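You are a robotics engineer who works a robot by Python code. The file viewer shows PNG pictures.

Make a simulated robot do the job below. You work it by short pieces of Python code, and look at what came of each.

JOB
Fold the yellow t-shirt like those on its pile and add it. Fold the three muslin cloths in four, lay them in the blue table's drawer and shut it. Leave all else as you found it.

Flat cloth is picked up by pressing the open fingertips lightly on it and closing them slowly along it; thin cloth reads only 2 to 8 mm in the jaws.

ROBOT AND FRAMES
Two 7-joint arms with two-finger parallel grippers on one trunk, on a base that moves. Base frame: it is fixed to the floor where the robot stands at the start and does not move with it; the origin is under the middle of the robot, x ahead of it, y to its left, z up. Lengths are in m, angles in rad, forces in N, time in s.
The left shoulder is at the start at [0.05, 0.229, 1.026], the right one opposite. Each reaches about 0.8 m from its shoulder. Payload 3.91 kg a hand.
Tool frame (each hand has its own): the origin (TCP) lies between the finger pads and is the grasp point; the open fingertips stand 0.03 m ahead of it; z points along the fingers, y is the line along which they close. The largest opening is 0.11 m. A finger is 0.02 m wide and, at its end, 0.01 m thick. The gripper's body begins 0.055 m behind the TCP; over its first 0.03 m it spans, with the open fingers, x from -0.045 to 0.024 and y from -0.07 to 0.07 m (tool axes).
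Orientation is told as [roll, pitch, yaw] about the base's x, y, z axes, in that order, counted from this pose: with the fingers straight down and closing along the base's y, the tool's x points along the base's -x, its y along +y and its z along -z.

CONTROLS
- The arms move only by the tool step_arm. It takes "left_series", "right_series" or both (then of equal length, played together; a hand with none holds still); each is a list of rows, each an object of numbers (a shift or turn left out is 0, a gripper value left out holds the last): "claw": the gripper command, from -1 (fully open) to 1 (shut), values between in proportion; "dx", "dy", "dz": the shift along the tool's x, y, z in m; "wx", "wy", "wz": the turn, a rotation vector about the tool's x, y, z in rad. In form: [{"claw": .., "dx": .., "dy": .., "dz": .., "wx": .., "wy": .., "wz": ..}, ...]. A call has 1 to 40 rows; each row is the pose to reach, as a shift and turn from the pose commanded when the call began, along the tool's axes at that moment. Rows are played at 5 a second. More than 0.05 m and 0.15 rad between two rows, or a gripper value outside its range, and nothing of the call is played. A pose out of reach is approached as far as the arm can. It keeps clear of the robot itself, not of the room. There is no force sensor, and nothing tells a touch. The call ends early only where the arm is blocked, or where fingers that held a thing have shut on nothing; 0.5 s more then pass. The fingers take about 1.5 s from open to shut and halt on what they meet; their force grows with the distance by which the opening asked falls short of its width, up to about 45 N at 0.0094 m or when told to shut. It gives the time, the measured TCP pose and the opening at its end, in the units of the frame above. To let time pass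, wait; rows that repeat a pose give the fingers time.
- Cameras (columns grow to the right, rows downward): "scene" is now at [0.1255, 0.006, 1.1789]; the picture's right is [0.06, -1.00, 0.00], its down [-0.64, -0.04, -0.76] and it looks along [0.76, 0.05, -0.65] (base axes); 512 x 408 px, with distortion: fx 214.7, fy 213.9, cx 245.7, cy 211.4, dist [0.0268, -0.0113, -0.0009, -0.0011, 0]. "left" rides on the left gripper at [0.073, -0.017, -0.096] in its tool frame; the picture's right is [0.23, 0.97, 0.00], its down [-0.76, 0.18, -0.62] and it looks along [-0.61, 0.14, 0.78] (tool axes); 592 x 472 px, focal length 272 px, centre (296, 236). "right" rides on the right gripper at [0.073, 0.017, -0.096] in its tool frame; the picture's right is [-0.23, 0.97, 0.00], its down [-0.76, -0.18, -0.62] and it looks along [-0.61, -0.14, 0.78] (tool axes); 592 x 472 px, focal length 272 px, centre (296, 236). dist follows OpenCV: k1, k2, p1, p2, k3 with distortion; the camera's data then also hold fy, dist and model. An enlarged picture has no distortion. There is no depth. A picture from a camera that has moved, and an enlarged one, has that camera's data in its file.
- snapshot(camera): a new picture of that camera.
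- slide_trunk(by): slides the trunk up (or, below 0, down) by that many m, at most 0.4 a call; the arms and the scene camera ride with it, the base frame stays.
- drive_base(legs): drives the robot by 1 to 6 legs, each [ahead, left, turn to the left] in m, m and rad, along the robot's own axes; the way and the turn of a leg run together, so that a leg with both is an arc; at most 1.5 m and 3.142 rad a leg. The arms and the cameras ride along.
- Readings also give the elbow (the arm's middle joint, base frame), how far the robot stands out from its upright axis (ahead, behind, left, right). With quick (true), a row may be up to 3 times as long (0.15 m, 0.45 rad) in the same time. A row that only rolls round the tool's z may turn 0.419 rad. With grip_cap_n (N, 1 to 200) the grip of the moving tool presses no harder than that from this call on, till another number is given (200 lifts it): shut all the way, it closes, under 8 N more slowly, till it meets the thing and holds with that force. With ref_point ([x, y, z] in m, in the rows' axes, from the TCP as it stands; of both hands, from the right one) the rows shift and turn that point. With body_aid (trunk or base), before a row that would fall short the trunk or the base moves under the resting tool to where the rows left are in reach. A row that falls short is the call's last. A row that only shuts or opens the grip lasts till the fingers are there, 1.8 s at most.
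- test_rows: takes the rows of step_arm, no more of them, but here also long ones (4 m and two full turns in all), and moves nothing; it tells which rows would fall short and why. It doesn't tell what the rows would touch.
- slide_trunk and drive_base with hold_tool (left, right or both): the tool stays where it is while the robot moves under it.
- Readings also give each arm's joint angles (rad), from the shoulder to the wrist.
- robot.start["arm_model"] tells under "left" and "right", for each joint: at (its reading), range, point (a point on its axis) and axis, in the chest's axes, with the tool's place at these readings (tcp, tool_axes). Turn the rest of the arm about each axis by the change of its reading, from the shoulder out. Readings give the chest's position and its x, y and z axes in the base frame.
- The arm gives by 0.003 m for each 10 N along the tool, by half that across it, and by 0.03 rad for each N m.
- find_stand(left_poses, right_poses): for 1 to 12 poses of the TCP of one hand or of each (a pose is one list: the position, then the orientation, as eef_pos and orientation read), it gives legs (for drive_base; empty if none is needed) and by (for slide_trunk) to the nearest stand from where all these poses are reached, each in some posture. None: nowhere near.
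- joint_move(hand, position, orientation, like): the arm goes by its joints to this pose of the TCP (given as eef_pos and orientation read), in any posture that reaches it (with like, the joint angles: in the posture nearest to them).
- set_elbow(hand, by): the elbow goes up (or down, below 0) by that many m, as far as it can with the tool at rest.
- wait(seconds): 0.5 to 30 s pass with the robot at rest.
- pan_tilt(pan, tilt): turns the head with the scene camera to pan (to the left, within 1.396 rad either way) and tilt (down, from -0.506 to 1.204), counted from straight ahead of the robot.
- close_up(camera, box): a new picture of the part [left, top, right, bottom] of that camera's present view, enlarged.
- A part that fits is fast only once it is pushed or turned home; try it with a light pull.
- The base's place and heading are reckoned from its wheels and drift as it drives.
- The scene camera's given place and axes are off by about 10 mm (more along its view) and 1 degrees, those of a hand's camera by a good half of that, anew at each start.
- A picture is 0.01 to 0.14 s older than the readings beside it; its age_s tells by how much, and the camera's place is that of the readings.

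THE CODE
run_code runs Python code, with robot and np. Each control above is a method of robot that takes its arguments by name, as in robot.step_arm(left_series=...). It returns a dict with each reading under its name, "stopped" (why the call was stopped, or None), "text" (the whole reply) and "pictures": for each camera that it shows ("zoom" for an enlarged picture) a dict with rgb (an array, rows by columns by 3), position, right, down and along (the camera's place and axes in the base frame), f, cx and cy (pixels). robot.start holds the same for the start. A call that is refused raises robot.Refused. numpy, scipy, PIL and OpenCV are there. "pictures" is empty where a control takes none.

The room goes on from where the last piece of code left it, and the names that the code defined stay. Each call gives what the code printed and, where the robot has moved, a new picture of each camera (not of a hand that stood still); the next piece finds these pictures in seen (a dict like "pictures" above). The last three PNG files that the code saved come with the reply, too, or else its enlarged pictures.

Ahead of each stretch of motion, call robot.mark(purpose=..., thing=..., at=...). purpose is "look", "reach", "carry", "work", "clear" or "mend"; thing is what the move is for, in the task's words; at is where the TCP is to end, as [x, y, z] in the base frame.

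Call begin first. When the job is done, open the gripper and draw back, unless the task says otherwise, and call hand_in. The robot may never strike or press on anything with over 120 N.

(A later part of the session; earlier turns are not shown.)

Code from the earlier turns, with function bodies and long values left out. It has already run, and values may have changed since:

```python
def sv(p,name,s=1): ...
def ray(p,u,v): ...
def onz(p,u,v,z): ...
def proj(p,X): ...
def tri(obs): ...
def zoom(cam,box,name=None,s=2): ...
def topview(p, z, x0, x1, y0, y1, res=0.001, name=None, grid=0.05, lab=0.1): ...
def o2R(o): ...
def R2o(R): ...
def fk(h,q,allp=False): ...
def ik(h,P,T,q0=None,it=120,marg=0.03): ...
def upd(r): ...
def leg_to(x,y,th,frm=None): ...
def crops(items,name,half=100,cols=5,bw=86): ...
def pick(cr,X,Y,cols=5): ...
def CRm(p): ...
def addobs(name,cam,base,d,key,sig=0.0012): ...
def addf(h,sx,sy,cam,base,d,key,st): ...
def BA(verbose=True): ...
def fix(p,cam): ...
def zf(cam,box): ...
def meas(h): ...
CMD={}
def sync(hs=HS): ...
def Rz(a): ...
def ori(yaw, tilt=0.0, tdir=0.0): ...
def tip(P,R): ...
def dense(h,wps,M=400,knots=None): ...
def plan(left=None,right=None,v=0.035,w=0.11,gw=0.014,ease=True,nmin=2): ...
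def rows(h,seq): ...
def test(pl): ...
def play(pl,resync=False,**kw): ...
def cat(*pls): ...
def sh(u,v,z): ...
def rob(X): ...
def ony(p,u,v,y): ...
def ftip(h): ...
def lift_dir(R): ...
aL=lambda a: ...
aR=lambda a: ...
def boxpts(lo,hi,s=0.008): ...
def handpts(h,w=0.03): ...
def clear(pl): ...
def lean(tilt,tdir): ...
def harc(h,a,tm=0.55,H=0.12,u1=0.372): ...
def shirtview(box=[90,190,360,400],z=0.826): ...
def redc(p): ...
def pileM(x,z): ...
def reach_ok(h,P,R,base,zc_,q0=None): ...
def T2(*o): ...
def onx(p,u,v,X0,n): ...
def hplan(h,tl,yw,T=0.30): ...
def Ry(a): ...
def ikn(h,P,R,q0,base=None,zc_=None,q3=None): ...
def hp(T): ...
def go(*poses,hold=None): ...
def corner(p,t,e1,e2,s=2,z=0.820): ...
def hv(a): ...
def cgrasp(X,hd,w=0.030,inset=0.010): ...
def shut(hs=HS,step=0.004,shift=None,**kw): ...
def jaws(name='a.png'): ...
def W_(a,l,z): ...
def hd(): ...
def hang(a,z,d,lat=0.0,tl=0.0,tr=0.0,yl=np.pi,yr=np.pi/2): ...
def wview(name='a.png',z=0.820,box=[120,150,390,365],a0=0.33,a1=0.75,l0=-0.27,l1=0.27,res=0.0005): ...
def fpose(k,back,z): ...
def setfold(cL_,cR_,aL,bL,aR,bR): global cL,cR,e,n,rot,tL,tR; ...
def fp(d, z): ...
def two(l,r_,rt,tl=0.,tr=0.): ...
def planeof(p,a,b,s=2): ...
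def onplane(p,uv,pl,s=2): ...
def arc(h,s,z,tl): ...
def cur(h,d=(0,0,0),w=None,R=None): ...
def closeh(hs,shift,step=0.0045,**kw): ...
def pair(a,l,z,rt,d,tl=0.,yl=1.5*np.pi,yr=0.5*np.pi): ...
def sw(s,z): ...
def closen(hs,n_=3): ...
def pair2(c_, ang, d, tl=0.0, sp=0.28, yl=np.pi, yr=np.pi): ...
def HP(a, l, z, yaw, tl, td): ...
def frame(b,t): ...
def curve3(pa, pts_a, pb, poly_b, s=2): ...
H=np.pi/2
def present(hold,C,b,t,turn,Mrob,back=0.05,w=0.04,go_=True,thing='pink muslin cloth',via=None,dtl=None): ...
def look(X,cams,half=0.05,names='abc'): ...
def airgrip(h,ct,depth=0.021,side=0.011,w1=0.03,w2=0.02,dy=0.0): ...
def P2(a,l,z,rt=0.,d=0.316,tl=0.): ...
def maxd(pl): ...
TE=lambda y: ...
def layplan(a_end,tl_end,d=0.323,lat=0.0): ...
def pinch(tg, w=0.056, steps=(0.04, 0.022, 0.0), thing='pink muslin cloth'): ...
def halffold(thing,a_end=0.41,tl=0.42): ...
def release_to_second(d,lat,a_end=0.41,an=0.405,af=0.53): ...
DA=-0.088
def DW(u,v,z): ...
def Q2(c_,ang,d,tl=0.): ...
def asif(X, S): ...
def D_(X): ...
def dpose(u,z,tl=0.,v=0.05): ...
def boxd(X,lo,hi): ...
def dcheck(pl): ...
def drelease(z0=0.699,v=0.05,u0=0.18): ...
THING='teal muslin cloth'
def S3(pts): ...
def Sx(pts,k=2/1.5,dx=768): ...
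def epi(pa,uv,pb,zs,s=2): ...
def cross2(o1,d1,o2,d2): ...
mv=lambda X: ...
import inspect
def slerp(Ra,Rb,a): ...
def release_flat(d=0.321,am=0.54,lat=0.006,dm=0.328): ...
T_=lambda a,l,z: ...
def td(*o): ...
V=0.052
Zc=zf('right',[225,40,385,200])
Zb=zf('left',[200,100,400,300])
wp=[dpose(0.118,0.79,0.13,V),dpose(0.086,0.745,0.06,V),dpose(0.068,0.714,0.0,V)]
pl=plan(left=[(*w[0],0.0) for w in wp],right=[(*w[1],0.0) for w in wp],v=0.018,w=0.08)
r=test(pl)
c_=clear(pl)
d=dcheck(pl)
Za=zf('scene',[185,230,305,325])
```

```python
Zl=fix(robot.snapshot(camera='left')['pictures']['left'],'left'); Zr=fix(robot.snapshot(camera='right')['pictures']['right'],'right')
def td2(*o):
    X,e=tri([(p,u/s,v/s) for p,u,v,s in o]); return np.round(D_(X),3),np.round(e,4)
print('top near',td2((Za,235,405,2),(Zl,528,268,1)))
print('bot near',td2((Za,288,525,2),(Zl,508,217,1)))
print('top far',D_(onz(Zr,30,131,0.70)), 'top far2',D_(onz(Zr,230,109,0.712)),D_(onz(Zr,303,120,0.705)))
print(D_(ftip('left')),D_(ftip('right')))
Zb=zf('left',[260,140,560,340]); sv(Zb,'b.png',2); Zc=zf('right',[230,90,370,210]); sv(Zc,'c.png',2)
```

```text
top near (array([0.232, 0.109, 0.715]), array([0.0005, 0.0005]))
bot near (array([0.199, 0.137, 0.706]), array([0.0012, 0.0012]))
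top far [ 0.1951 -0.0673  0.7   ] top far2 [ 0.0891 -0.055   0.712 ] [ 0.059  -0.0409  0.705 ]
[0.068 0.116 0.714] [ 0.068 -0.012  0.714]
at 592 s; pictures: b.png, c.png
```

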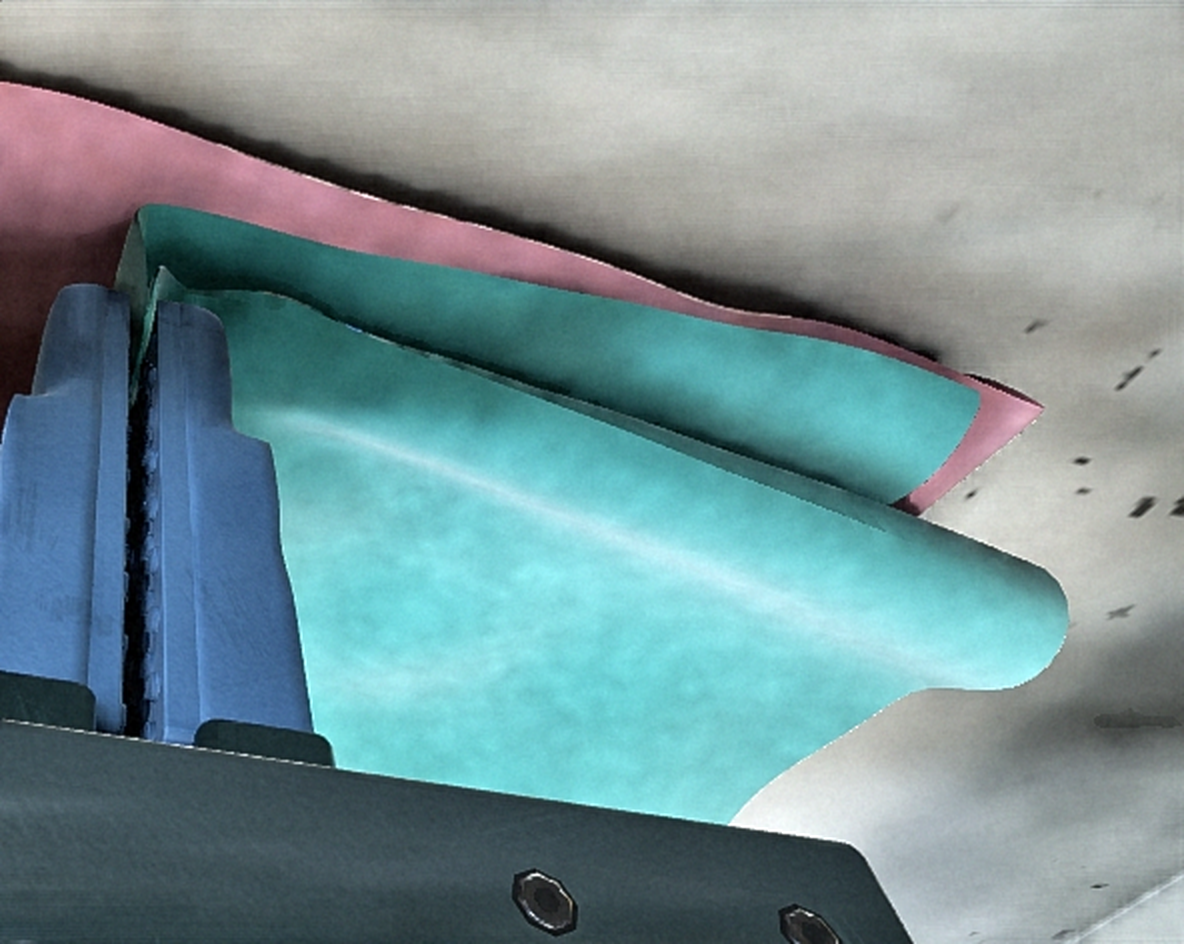

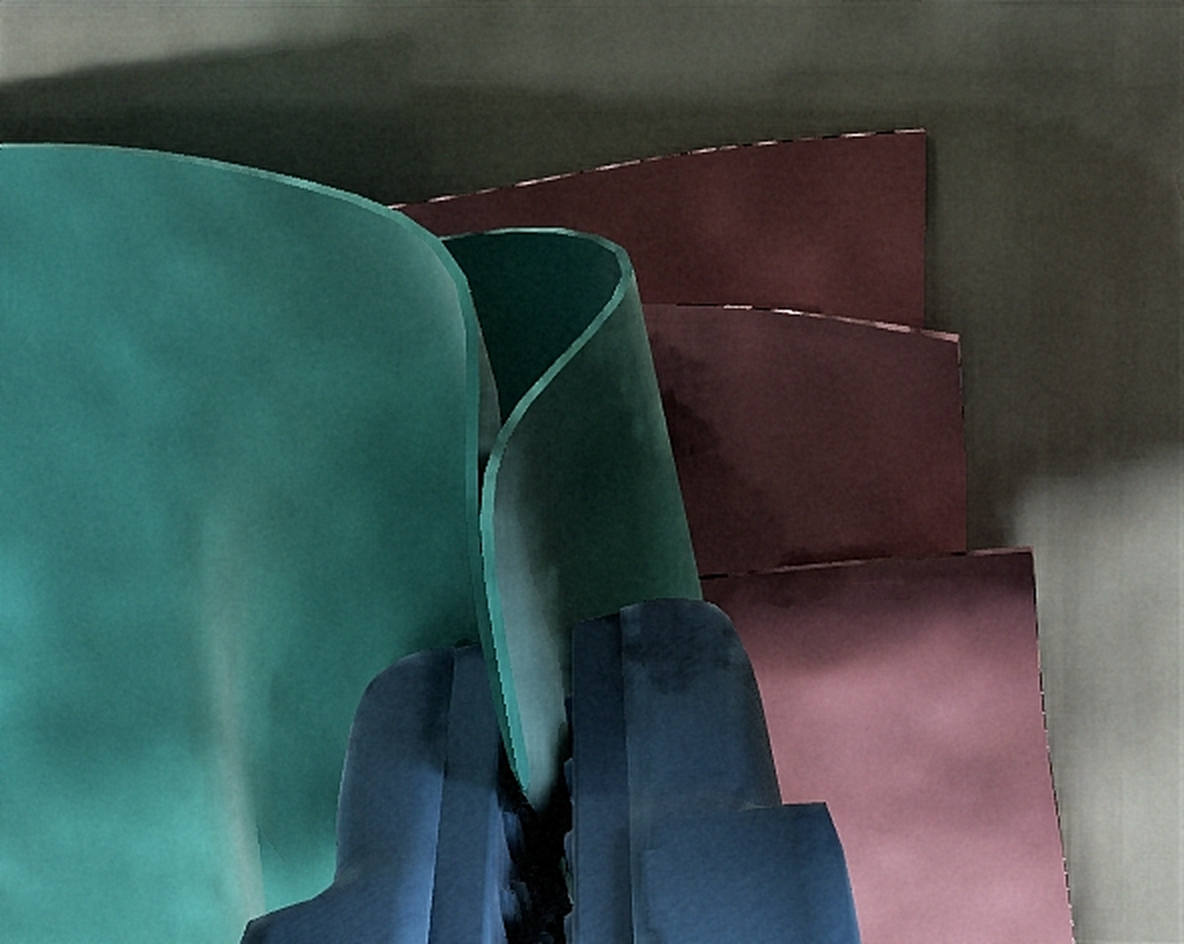

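```python
def dpose2(uL,uR,z,tl,v):
    a=dpose(uL,z,tl,v)[0]; b=dpose(uR,z,tl,v)[1]; return a,b
wp=[(dpose2(0.054,0.064,0.713,-0.03,V+0.003),0.0),(dpose2(0.047,0.055,0.713,-0.08,V+0.003),0.02),(dpose2(0.034,0.038,0.718,-0.19,V+0.003),0.024),(dpose2(0.036,0.04,0.755,-0.17,V+0.003),0.028),(dpose2(0.06,0.06,0.87,-0.05,V),0.035)]
pl=plan(left=[(*w[0],g) for w,g in wp],right=[(*w[1],g) for w,g in wp],v=0.024,gw=0.007); r=test(pl); c_=clear(pl); d=dcheck(pl)
if 'every row' in r['text'] and c_>0.02 and d>0.006:
    robot.mark(purpose='clear',thing=THING,at=list(wp[-1][0][1][0])); play(pl)
    Za=zf('scene',[185,230,305,325]); sv(Za,'a.png',2)
```

```text
13 rows: every row is in reach
hand-hand min 0.038 (end 0.038), lowest body z 0.789
{'table': np.float64(0.138), 'front': np.float64(0.008), 'near': np.float64(0.051), 'far': np.float64(0.097), 'floor': np.float64(0.026)}
left pos [0.489  0.3578 0.9   ] err [0.0005 0.0006 0.    ] rot [0.0003 0.004  0.0008] w 0.0335 q [1.747, 0.115, -1.822, 1.7, -1.398, 1.274, -2.002] elb [0.7679, 0.472, 1.161]
right pos [0.4771 0.2301 0.8988] err [-0.0001  0.0005 -0.0012] rot [ 0.0004  0.004  -0.0008] w 0.0335 q [1.585, 0.452, -1.66, 1.51, -1.56, 1.541, 1.457] elb [0.1981, 0.309, 1.1128]
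t 595.3 chest [0.4248, 0.7365, 1.1109]
at 595 s; pictures: scene, right, left, a.png
```

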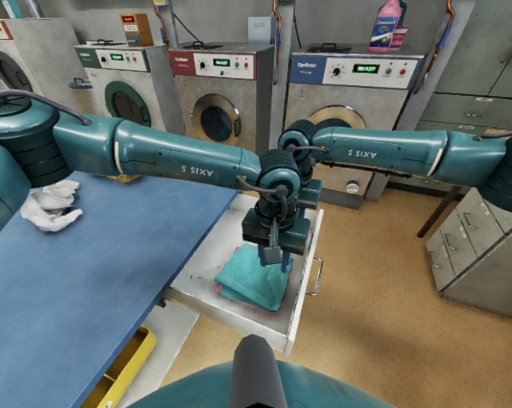

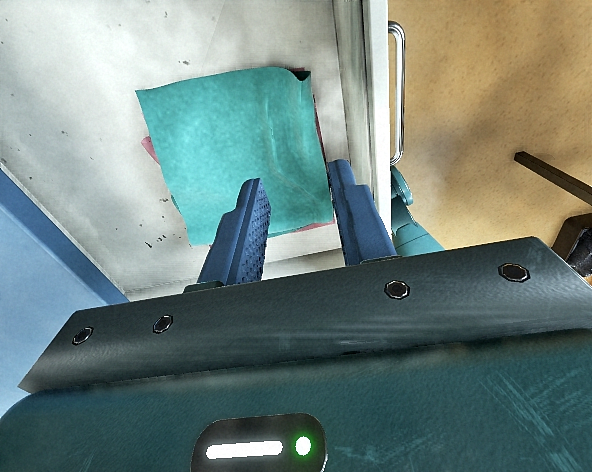

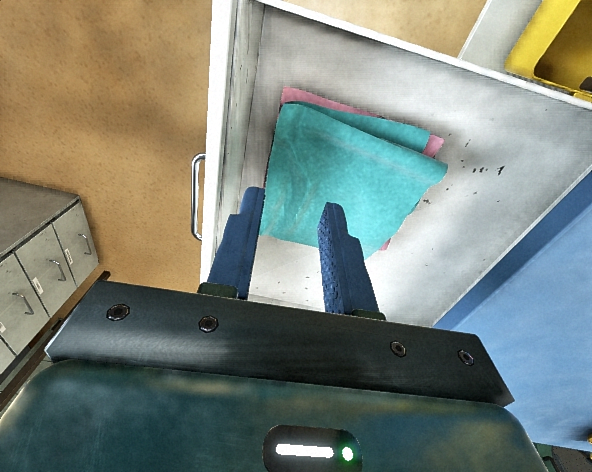

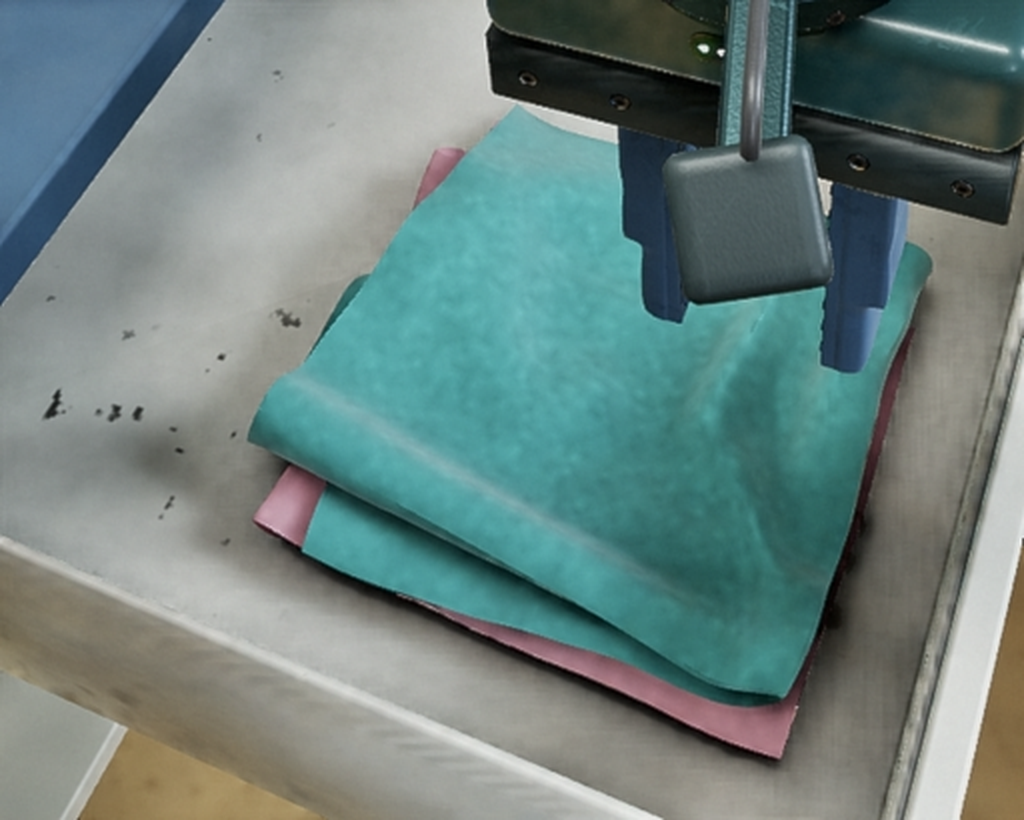

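```python
Zb=zf('left',[250,75,470,265]); sv(Zb,'b.png',2); Zc=zf('right',[115,55,355,260]); sv(Zc,'c.png',2)
```

```text
at 595 s; pictures: b.png, c.png
```

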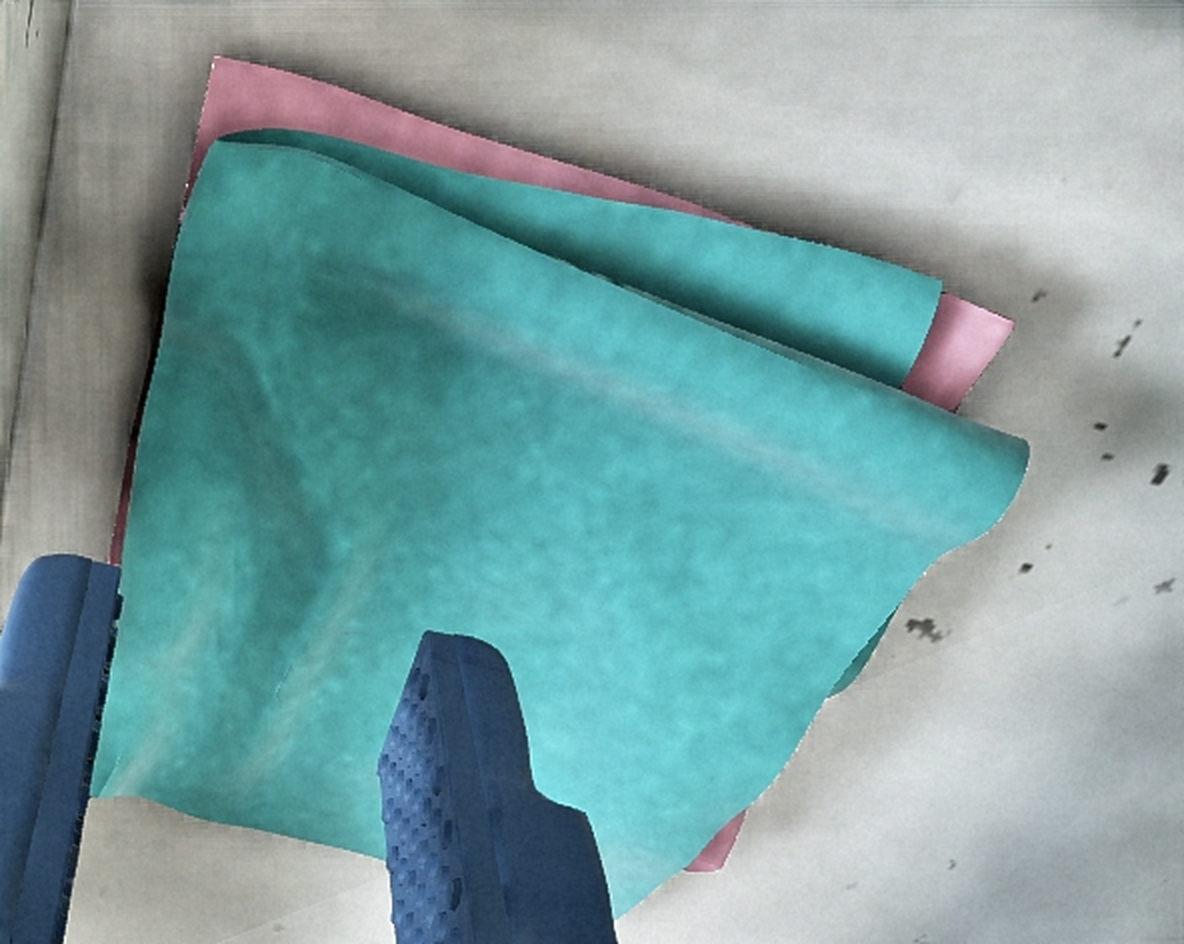

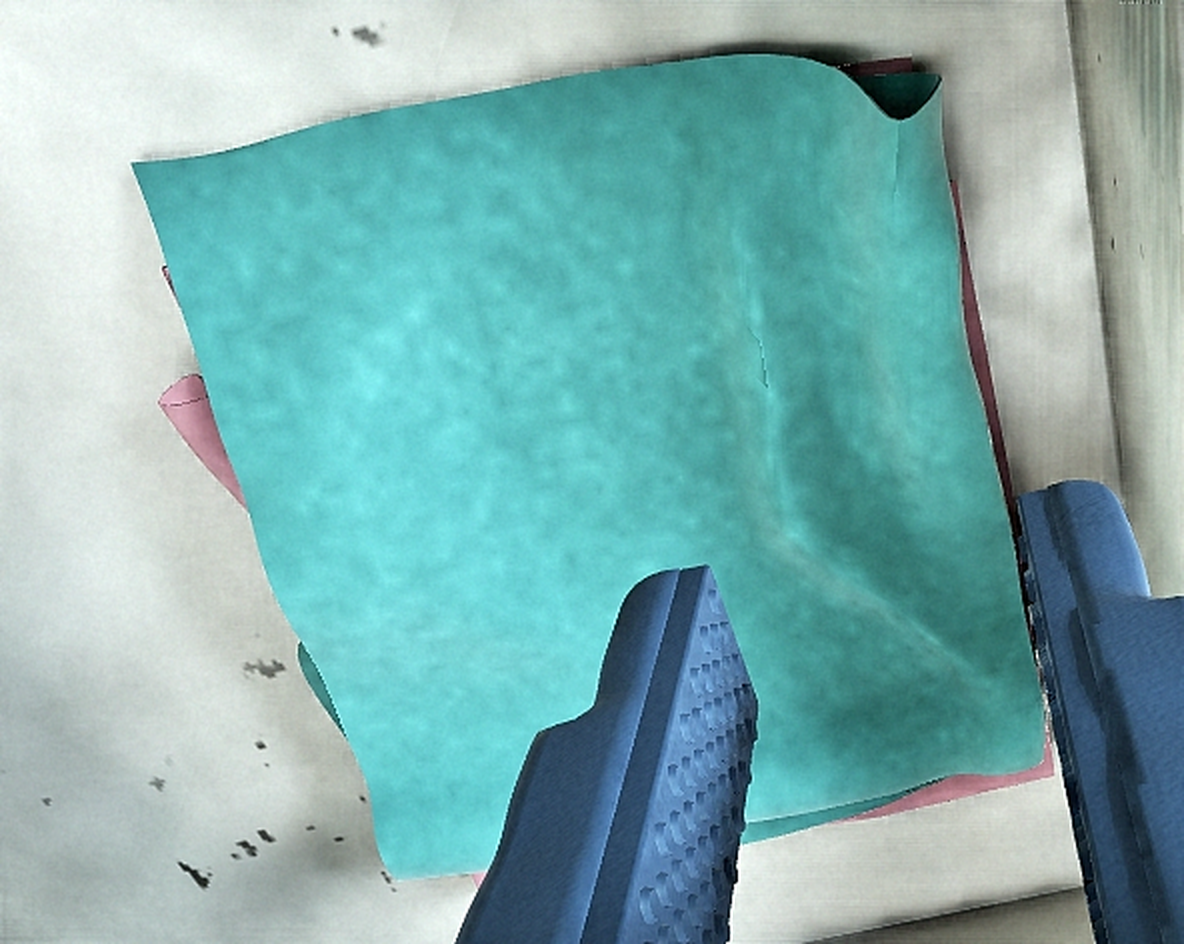

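```python
za=zf('scene',[208,240,256,280]); sv(za,'a.png',2)
zb=zf('left',[375,170,455,240]); sv(zb,'b.png',2); zc=zf('right',[135,160,215,230]); sv(zc,'c.png',2)
print('top near',td((Za,248,438),(Zb,1029,445),(Zc,392,878)))
print('bot near',td((Za,303,552),(Zb,941,283)))
print('top far',td((Za,517,106),(Zc,133,163)))
print('fold near',td((Za,783,697),(Zb,215,142),(Zc,1042,762)))
print('fold far',td((Za,932,262),(Zc,940,76)))
print('bit',td((Za,365,275),(Zb,832,697),(Zc,300,643)))
```

```text
top near (array([0.224, 0.116, 0.712]), array([0.0013, 0.002 , 0.0031]))
bot near (array([0.19 , 0.142, 0.705]), array([0.0008, 0.0008]))
top far (array([ 0.201, -0.064,  0.691]), array([0.001, 0.001]))
fold near (array([0.037, 0.131, 0.707]), array([0.0008, 0.0018, 0.0013]))
fold far (array([ 0.031, -0.039,  0.704]), array([0.0009, 0.0009]))
bit (array([0.216, 0.043, 0.708]), array([0.0006, 0.0009, 0.0007]))
at 595 s; pictures: a.png, b.png, c.png
```

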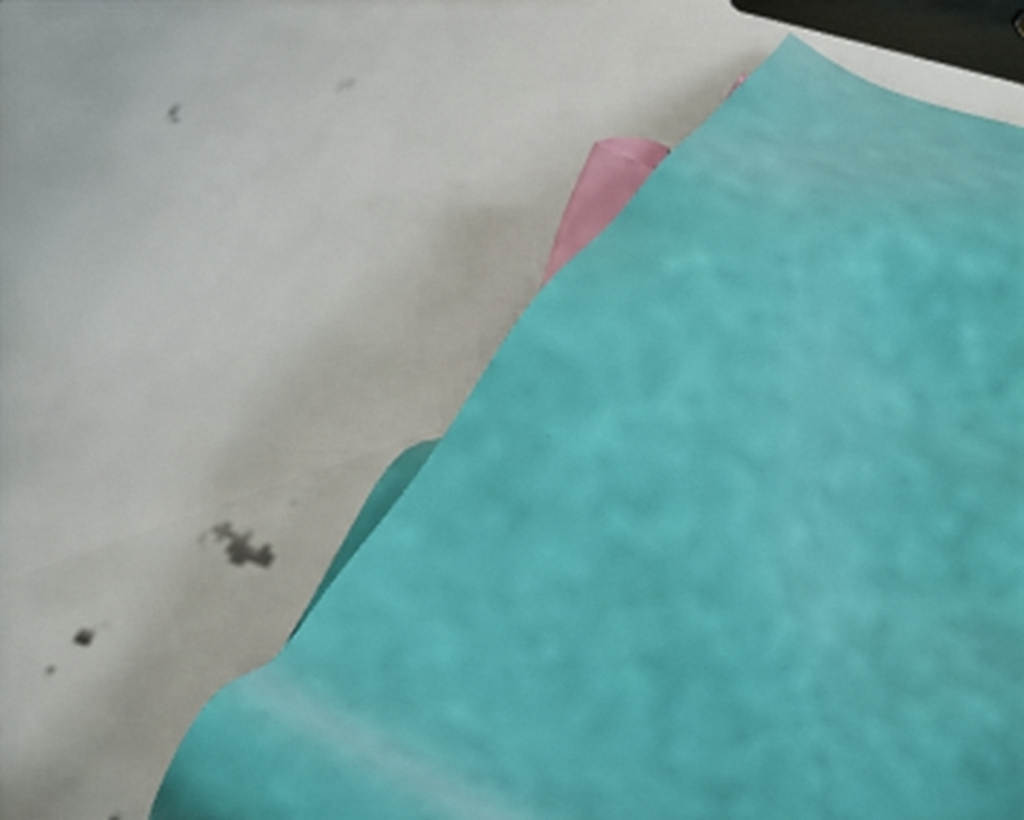

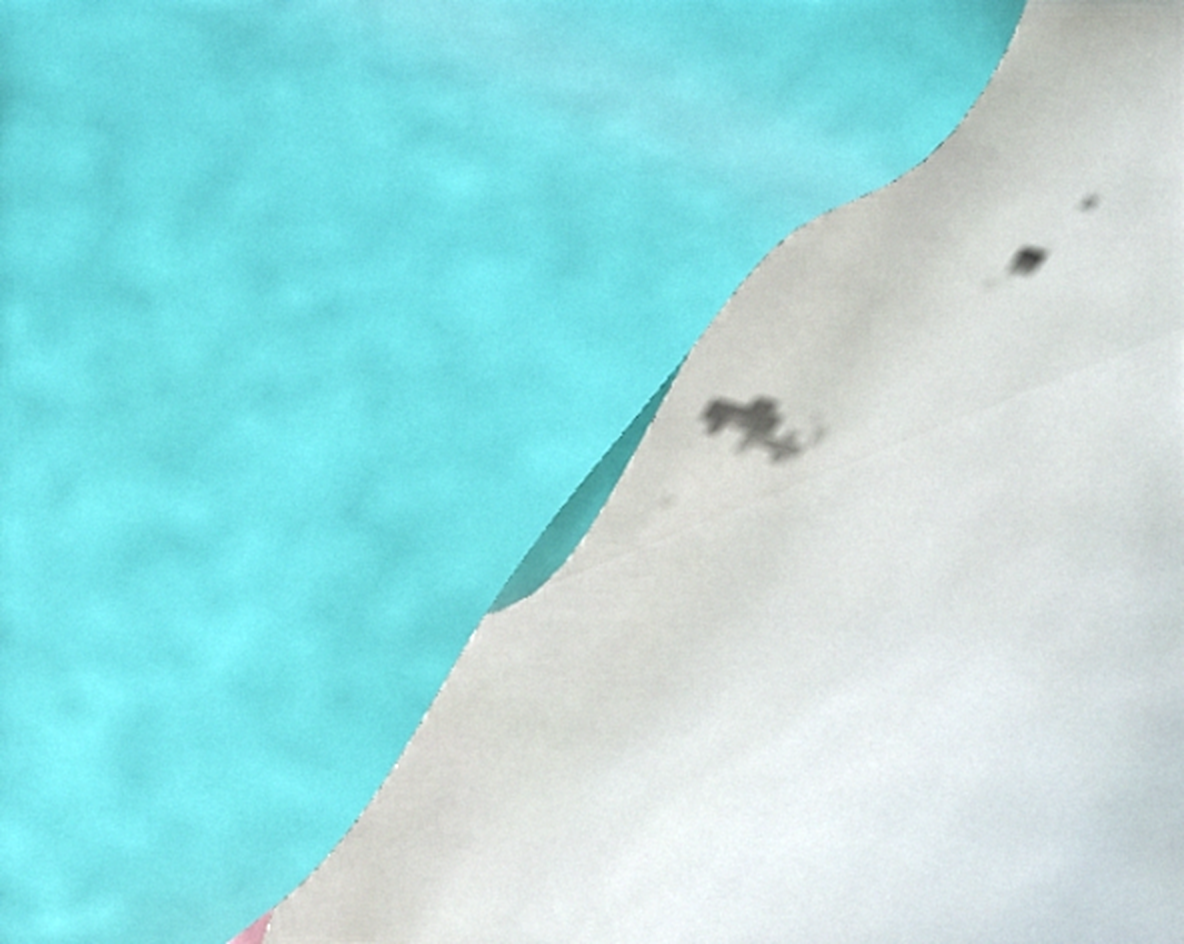

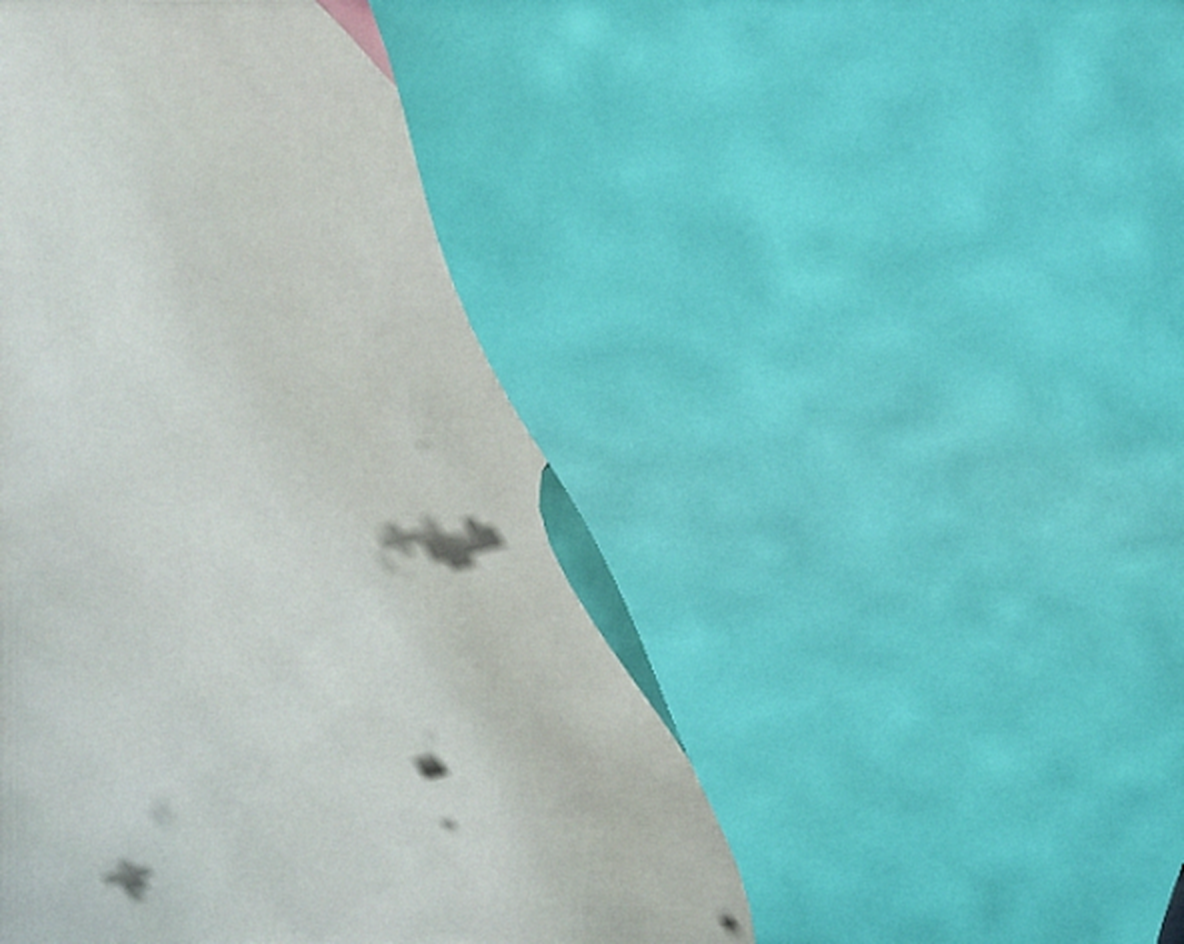

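```python
def DPs(u,v,z,yaw,tl=0.,td=0.):   # fingertip pose in the drawer frame
    R=ori(DA+yaw,tl,DA+td); return tip(DW(u,v,z),R),R
print(Rz(-DA)@CMD['left'][1][:,0],Rz(-DA)@CMD['right'][1][:,0], Rz(-DA)@DPs(0,0,0,0)[1][:,0])
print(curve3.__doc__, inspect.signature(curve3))
print('valley',td((Za,285,375),(Zb,945,555),(Zc,365,775)),'tube top',td((Za,262,400),(Zb,1015,505)))
Lw=[(*DPs(0.14,0.12,0.86,-0.75,0.08,0),0.04),(*DPs(0.203,0.104,0.785,-0.08,0.2,0),0.046),(*DPs(0.212,0.103,0.745,-0.08,0.2,0),0.046)]
Rw=[(*DPs(0.08,-0.07,0.885,H),0.03),(*DPs(0.11,-0.115,0.89,H+0.1),0.025),(*DPs(0.12,-0.125,0.89,H+0.15),0.022)]
pl=plan(left=Lw,right=Rw,v=0.024,w=0.11); r=test(pl); c_=clear(pl); d=dcheck(pl)
```

```text
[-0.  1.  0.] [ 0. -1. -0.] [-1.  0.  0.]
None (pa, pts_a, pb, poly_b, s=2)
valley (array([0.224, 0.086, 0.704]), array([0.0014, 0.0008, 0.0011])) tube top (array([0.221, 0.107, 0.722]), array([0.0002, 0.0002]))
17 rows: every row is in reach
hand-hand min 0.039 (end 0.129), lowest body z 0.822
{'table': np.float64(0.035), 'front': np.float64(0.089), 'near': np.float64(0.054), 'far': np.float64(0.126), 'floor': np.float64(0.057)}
at 595 s; pictures: scene
```

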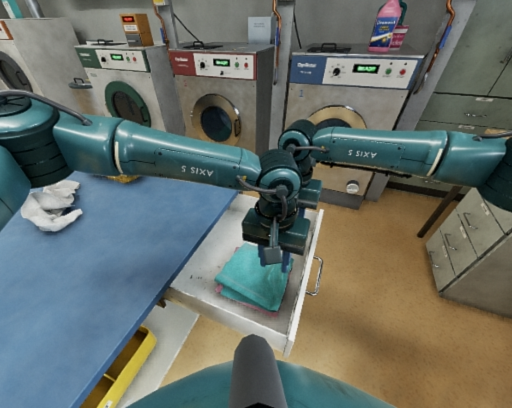

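```python
robot.mark(purpose='mend',thing=THING,at=list(Lw[-1][0])); play(pl)
Zb=zf('left',[190,90,430,282]); sv(Zb,'b.png',2); Zc=zf('right',[150,100,400,300]); sv(Zc,'c.png',2)
```

```text
left pos [0.6313 0.3317 0.7737] err [ 0.      0.0002 -0.0007] rot [ 0.0002  0.0024 -0.0014] w 0.0455 q [1.66, 0.204, -2.187, 1.595, -1.611, 1.136, -0.651] elb [0.796, 0.481, 1.127]
right pos [0.5253 0.1121 0.9186] err [-0.0002  0.0002 -0.0014] rot [-0.002  -0.0001  0.0012] w 0.0215 q [1.58, 0.094, -1.613, 0.656, -1.534, 1.552, 0.81] elb [0.3079, 0.3199, 1.113]
t 599.3 chest [0.4249, 0.7365, 1.1112]
at 599 s; pictures: scene, right, left, b.png, c.png
```

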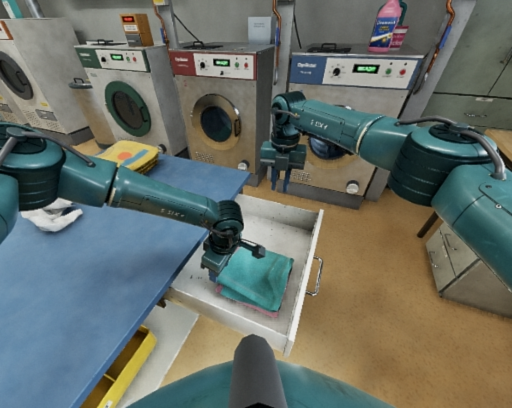

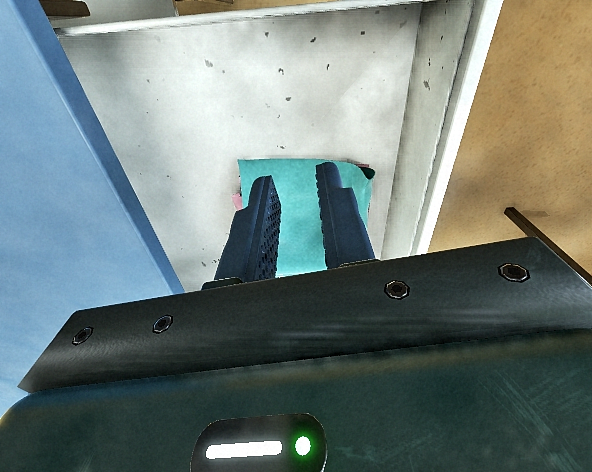

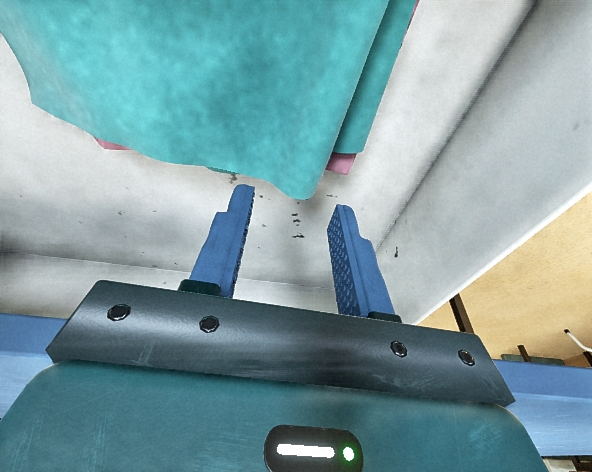

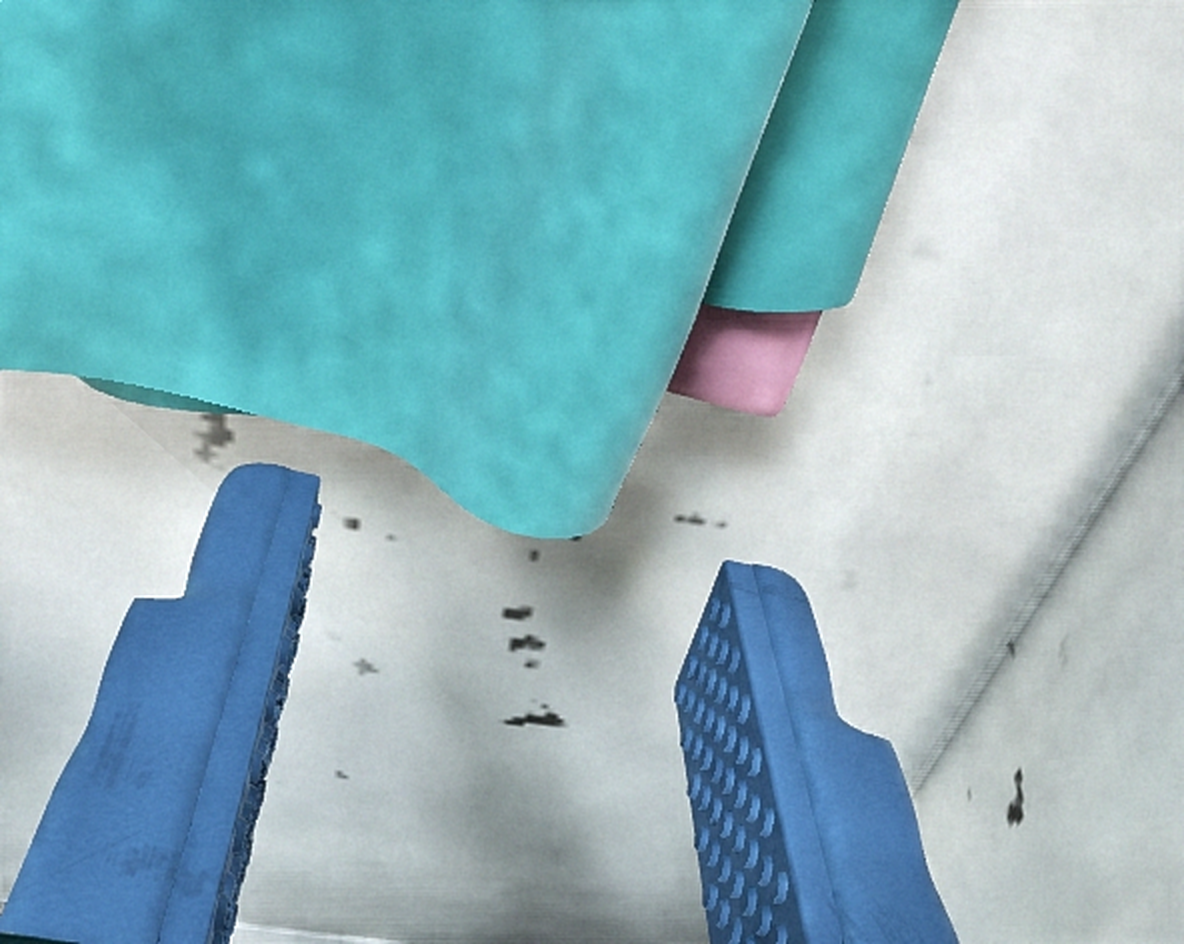

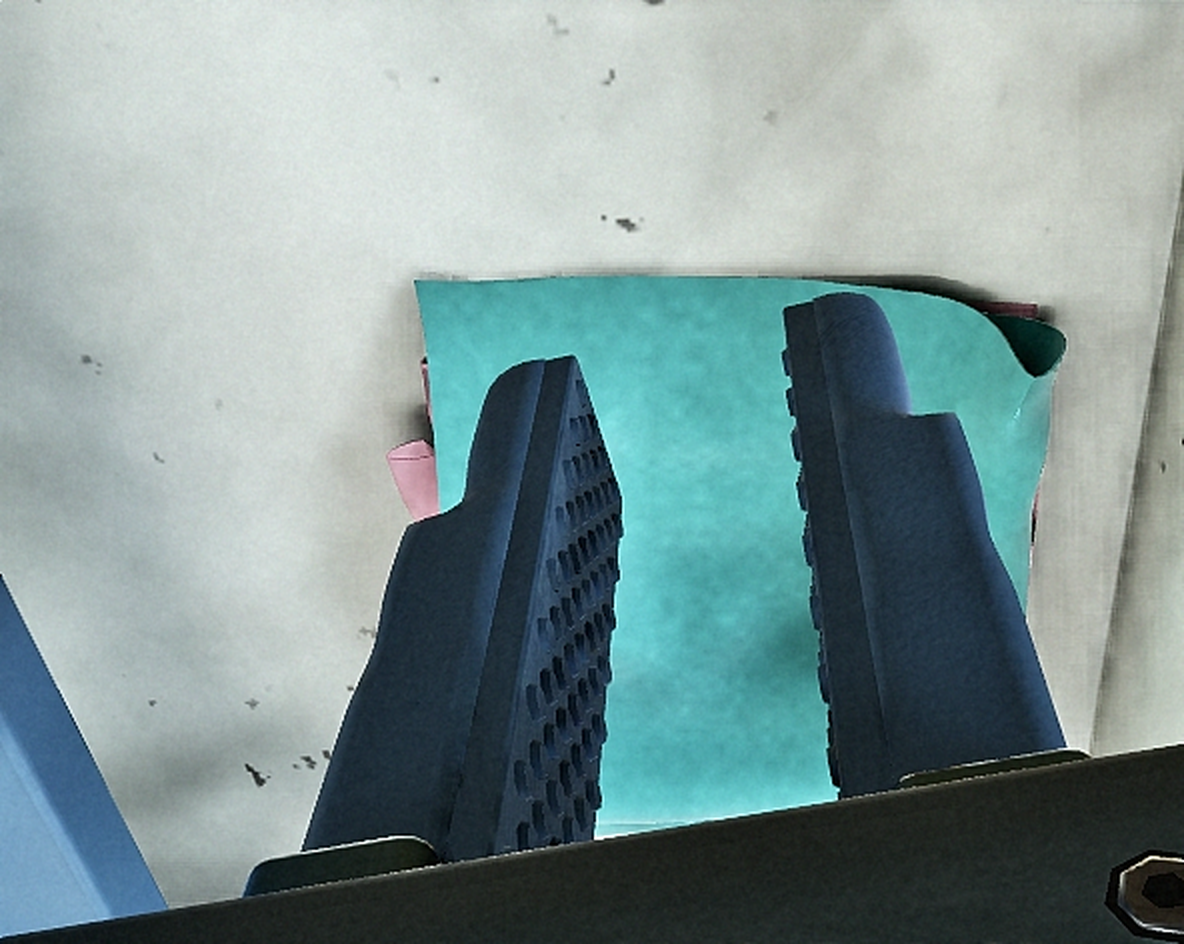

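```python
print('pink corner',td((Za,255,520),(Zb,778,414)),'tube',td((Za,248,438),(Zb,610,515)), D_(onz(Zb,385/2,450/2,0.705)))
Lw=[(*DPs(0.215,0.103,0.722,-0.08,0.2,0),0.04),(*DPs(0.2155,0.103,0.7045,-0.08,0.2,0),0.038)]
pl=plan(left=Lw,v=0.014); r=test(pl); d=dcheck(pl)
if 'every row' in r['text'] and d>0.006:
    pl['left'].append((*Lw[-1][:2],0.0))
    robot.mark(purpose='mend',thing=THING,at=list(Lw[-1][0])); play(pl)
    Zb=zf('left',[200,110,400,270]); sv(Zb,'b.png',2)
```

```text
pink corner (array([0.209, 0.138, 0.706]), array([0.0001, 0.0001])) tube (array([0.222, 0.118, 0.716]), array([0.0005, 0.0005])) [0.2257 0.0858 0.705 ]
5 rows: every row is in reach
{'table': np.float64(0.025), 'front': np.float64(0.093), 'near': np.float64(0.024), 'far': np.float64(0.225), 'floor': np.float64(0.017)}
left pos [0.6349 0.3312 0.7336] err [ 0.0001  0.     -0.0003] rot [ 0.0002  0.0024 -0.0014] w 0.002 q [1.574, 0.182, -2.222, 1.522, -1.663, 1.086, -0.653] elb [0.791, 0.478, 1.1001]
t 601.6 chest [0.4249, 0.7365, 1.1112]
at 602 s; pictures: scene, left, b.png
```

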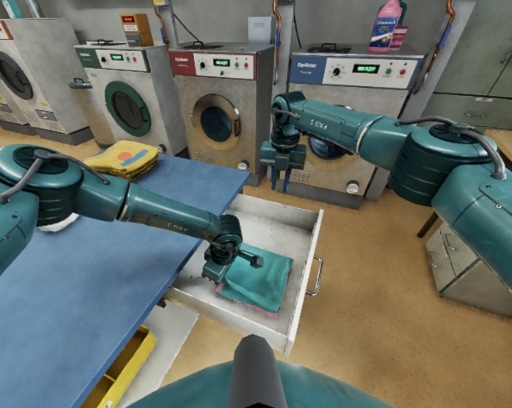

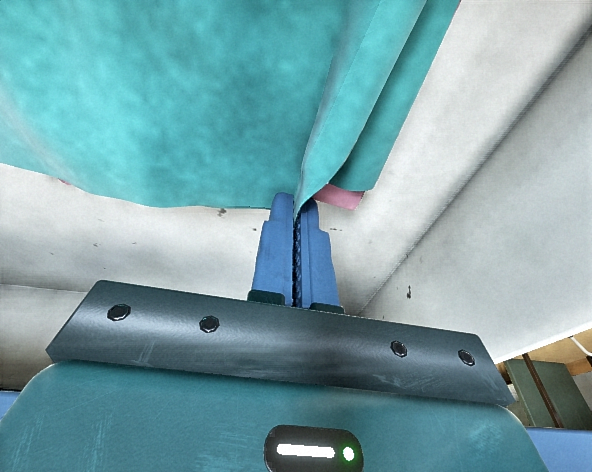

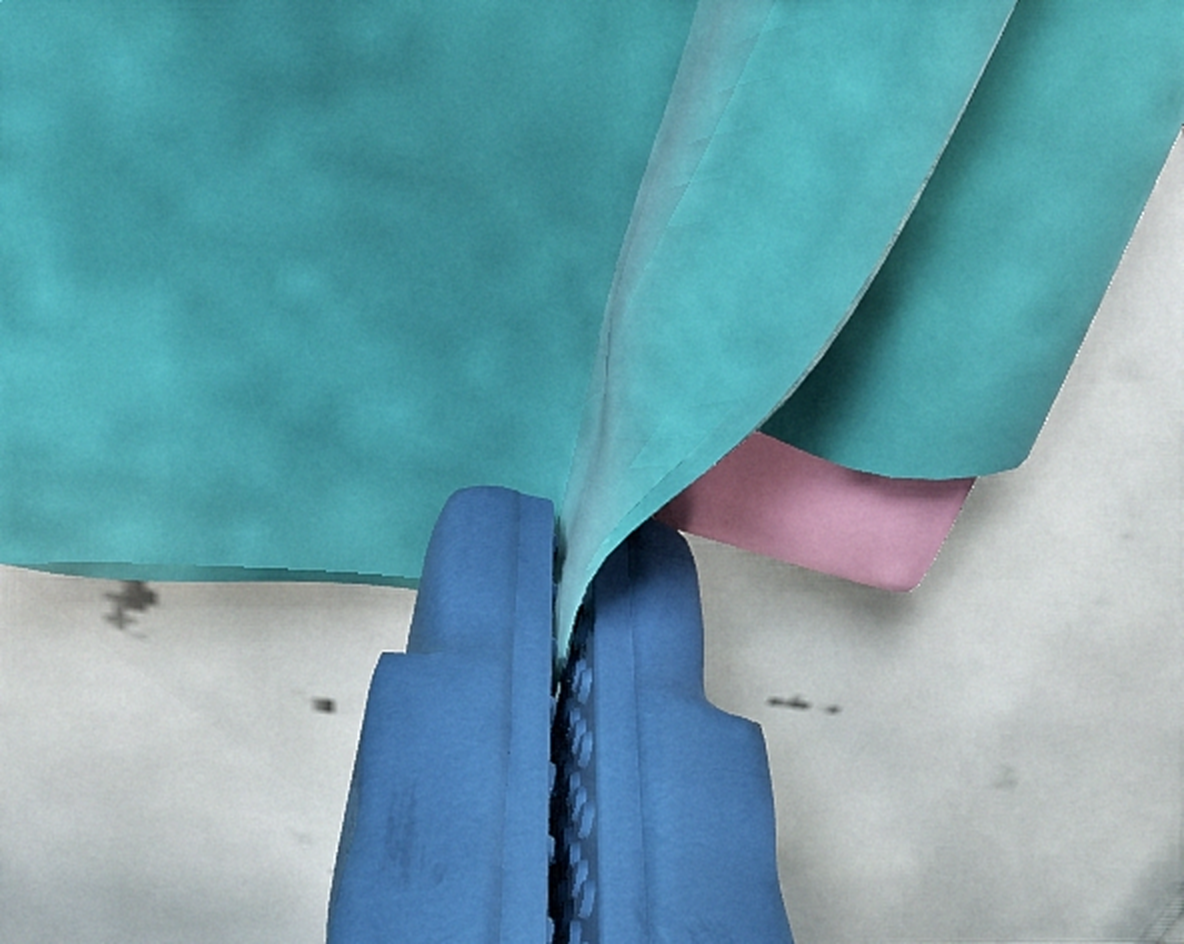

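```python
def page(a,v=0.108,r=0.170): return (0.042+r*np.cos(a),v,0.706+r*np.sin(a))
Lw=[(*DPs(*page(0.3,0.105,0.172),-0.08,0.3,0),0.0),(*DPs(*page(0.62),-0.06,0.45,0),0.0),(*DPs(*page(0.92,0.112),-0.04,0.6,0),0.0)]
Rw=[(*DPs(0.15,-0.115,0.88,H+0.3),0.022),(*DPs(0.18,-0.10,0.865,H+0.45),0.022),(*DPs(0.195,-0.085,0.85,H+0.6),0.022)]
pl=plan(left=Lw,right=Rw,v=0.02,w=0.09); r=test(pl); c_=clear(pl); d=dcheck(pl)
if 'every row' in r['text'] and d>0.006 and c_>0.03:
    robot.mark(purpose='mend',thing=THING,at=list(Lw[-1][0])); play(pl)
    Za=zf('scene',[195,225,305,325]); sv(Za,'a.png',2)
```

```text
10 rows: left hand would fall short: row 9, 10 (row 9: the arm would meet the other arm; short by 0.006 m and 0.017 rad; another posture of the arm reaches the last pose; with body_aid the robot looks for a place from which the rows are in reach)
hand-hand min 0.088 (end 0.096), lowest body z 0.788
{'table': np.float64(0.027), 'front': np.float64(0.083), 'near': np.float64(0.027), 'far': np.float64(0.114), 'floor': np.float64(0.024)}
at 602 s; pictures: scene
```

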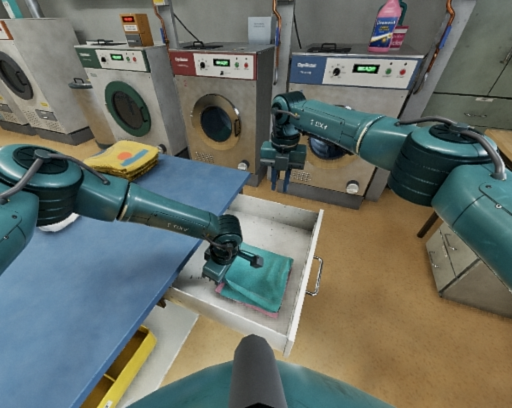

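```python
Lw=[(*DPs(*page(0.3,0.105,0.172),-0.08,0.24,0),0.0),(*DPs(*page(0.62),-0.06,0.28,0),0.0),(*DPs(*page(0.92,0.112),-0.04,0.3,0),0.0)]
Rw=[(*DPs(0.15,-0.12,0.88,H+0.3),0.022),(*DPs(0.175,-0.11,0.868,H+0.45),0.022),(*DPs(0.19,-0.10,0.855,H+0.6),0.022)]
pl=plan(left=Lw,right=Rw,v=0.02,w=0.09); r=test(pl); c_=clear(pl); d=dcheck(pl)
if 'every row' in r['text'] and d>0.006 and c_>0.03:
    robot.mark(purpose='mend',thing=THING,at=list(Lw[-1][0])); play(pl)
    Za=zf('scene',[195,225,305,325]); sv(Za,'a.png',2)
```

```text
10 rows: right hand would fall short: row 7, 8, 9, 10 (row 7: the arm is stretched; short by 0.01 m and 0.052 rad; no clear posture reaches the last pose from here; it does with the base 0.1 m ahead and 0.0 to the left; it does with the tool turned by [-0.14, -0.506, 0.0] rad about the base axes; with body_aid the robot looks for a place from which the rows are in reach)
hand-hand min 0.085 (end 0.089), lowest body z 0.789
{'table': np.float64(0.026), 'front': np.float64(0.094), 'near': np.float64(0.027), 'far': np.float64(0.107), 'floor': np.float64(0.024)}
at 602 s; pictures: scene
```

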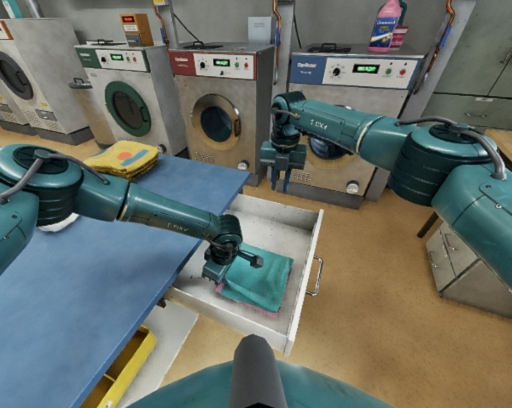

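```python
Rw=[(*DPs(0.135,-0.12,0.885,H+0.25),0.022),(*DPs(0.15,-0.11,0.88,H+0.35),0.022),(*DPs(0.165,-0.10,0.872,H+0.45),0.022)]
pl=plan(left=Lw,right=Rw,v=0.02,w=0.09); r=test(pl); c_=clear(pl); d=dcheck(pl)
if 'every row' in r['text'] and d>0.006 and c_>0.03:
    robot.mark(purpose='mend',thing=THING,at=list(Lw[-1][0])); play(pl)
    Za=zf('scene',[195,225,305,325]); sv(Za,'a.png',2)
```

```text
10 rows: every row is in reach
hand-hand min 0.085 (end 0.087), lowest body z 0.789
{'table': np.float64(0.026), 'front': np.float64(0.094), 'near': np.float64(0.027), 'far': np.float64(0.121), 'floor': np.float64(0.024)}
left pos [0.5623 0.3466 0.8697] err [-0.0001 -0.     -0.0002] rot [ 0.0034 -0.0007 -0.0021] w 0.002 q [1.841, 0.047, -2.054, 1.67, -1.456, 1.363, -0.471] elb [0.7478, 0.4711, 1.185]
right pos [0.5726 0.1329 0.9008] err [ 0.      0.     -0.0012] rot [ 0.0037  0.0014 -0.0048] w 0.0215 q [1.548, -0.063, -1.616, 0.513, -1.543, 1.532, 0.527] elb [0.354, 0.3381, 1.103]
t 604.3 chest [0.4248, 0.7365, 1.111]
at 604 s; pictures: scene, right, left, a.png
```

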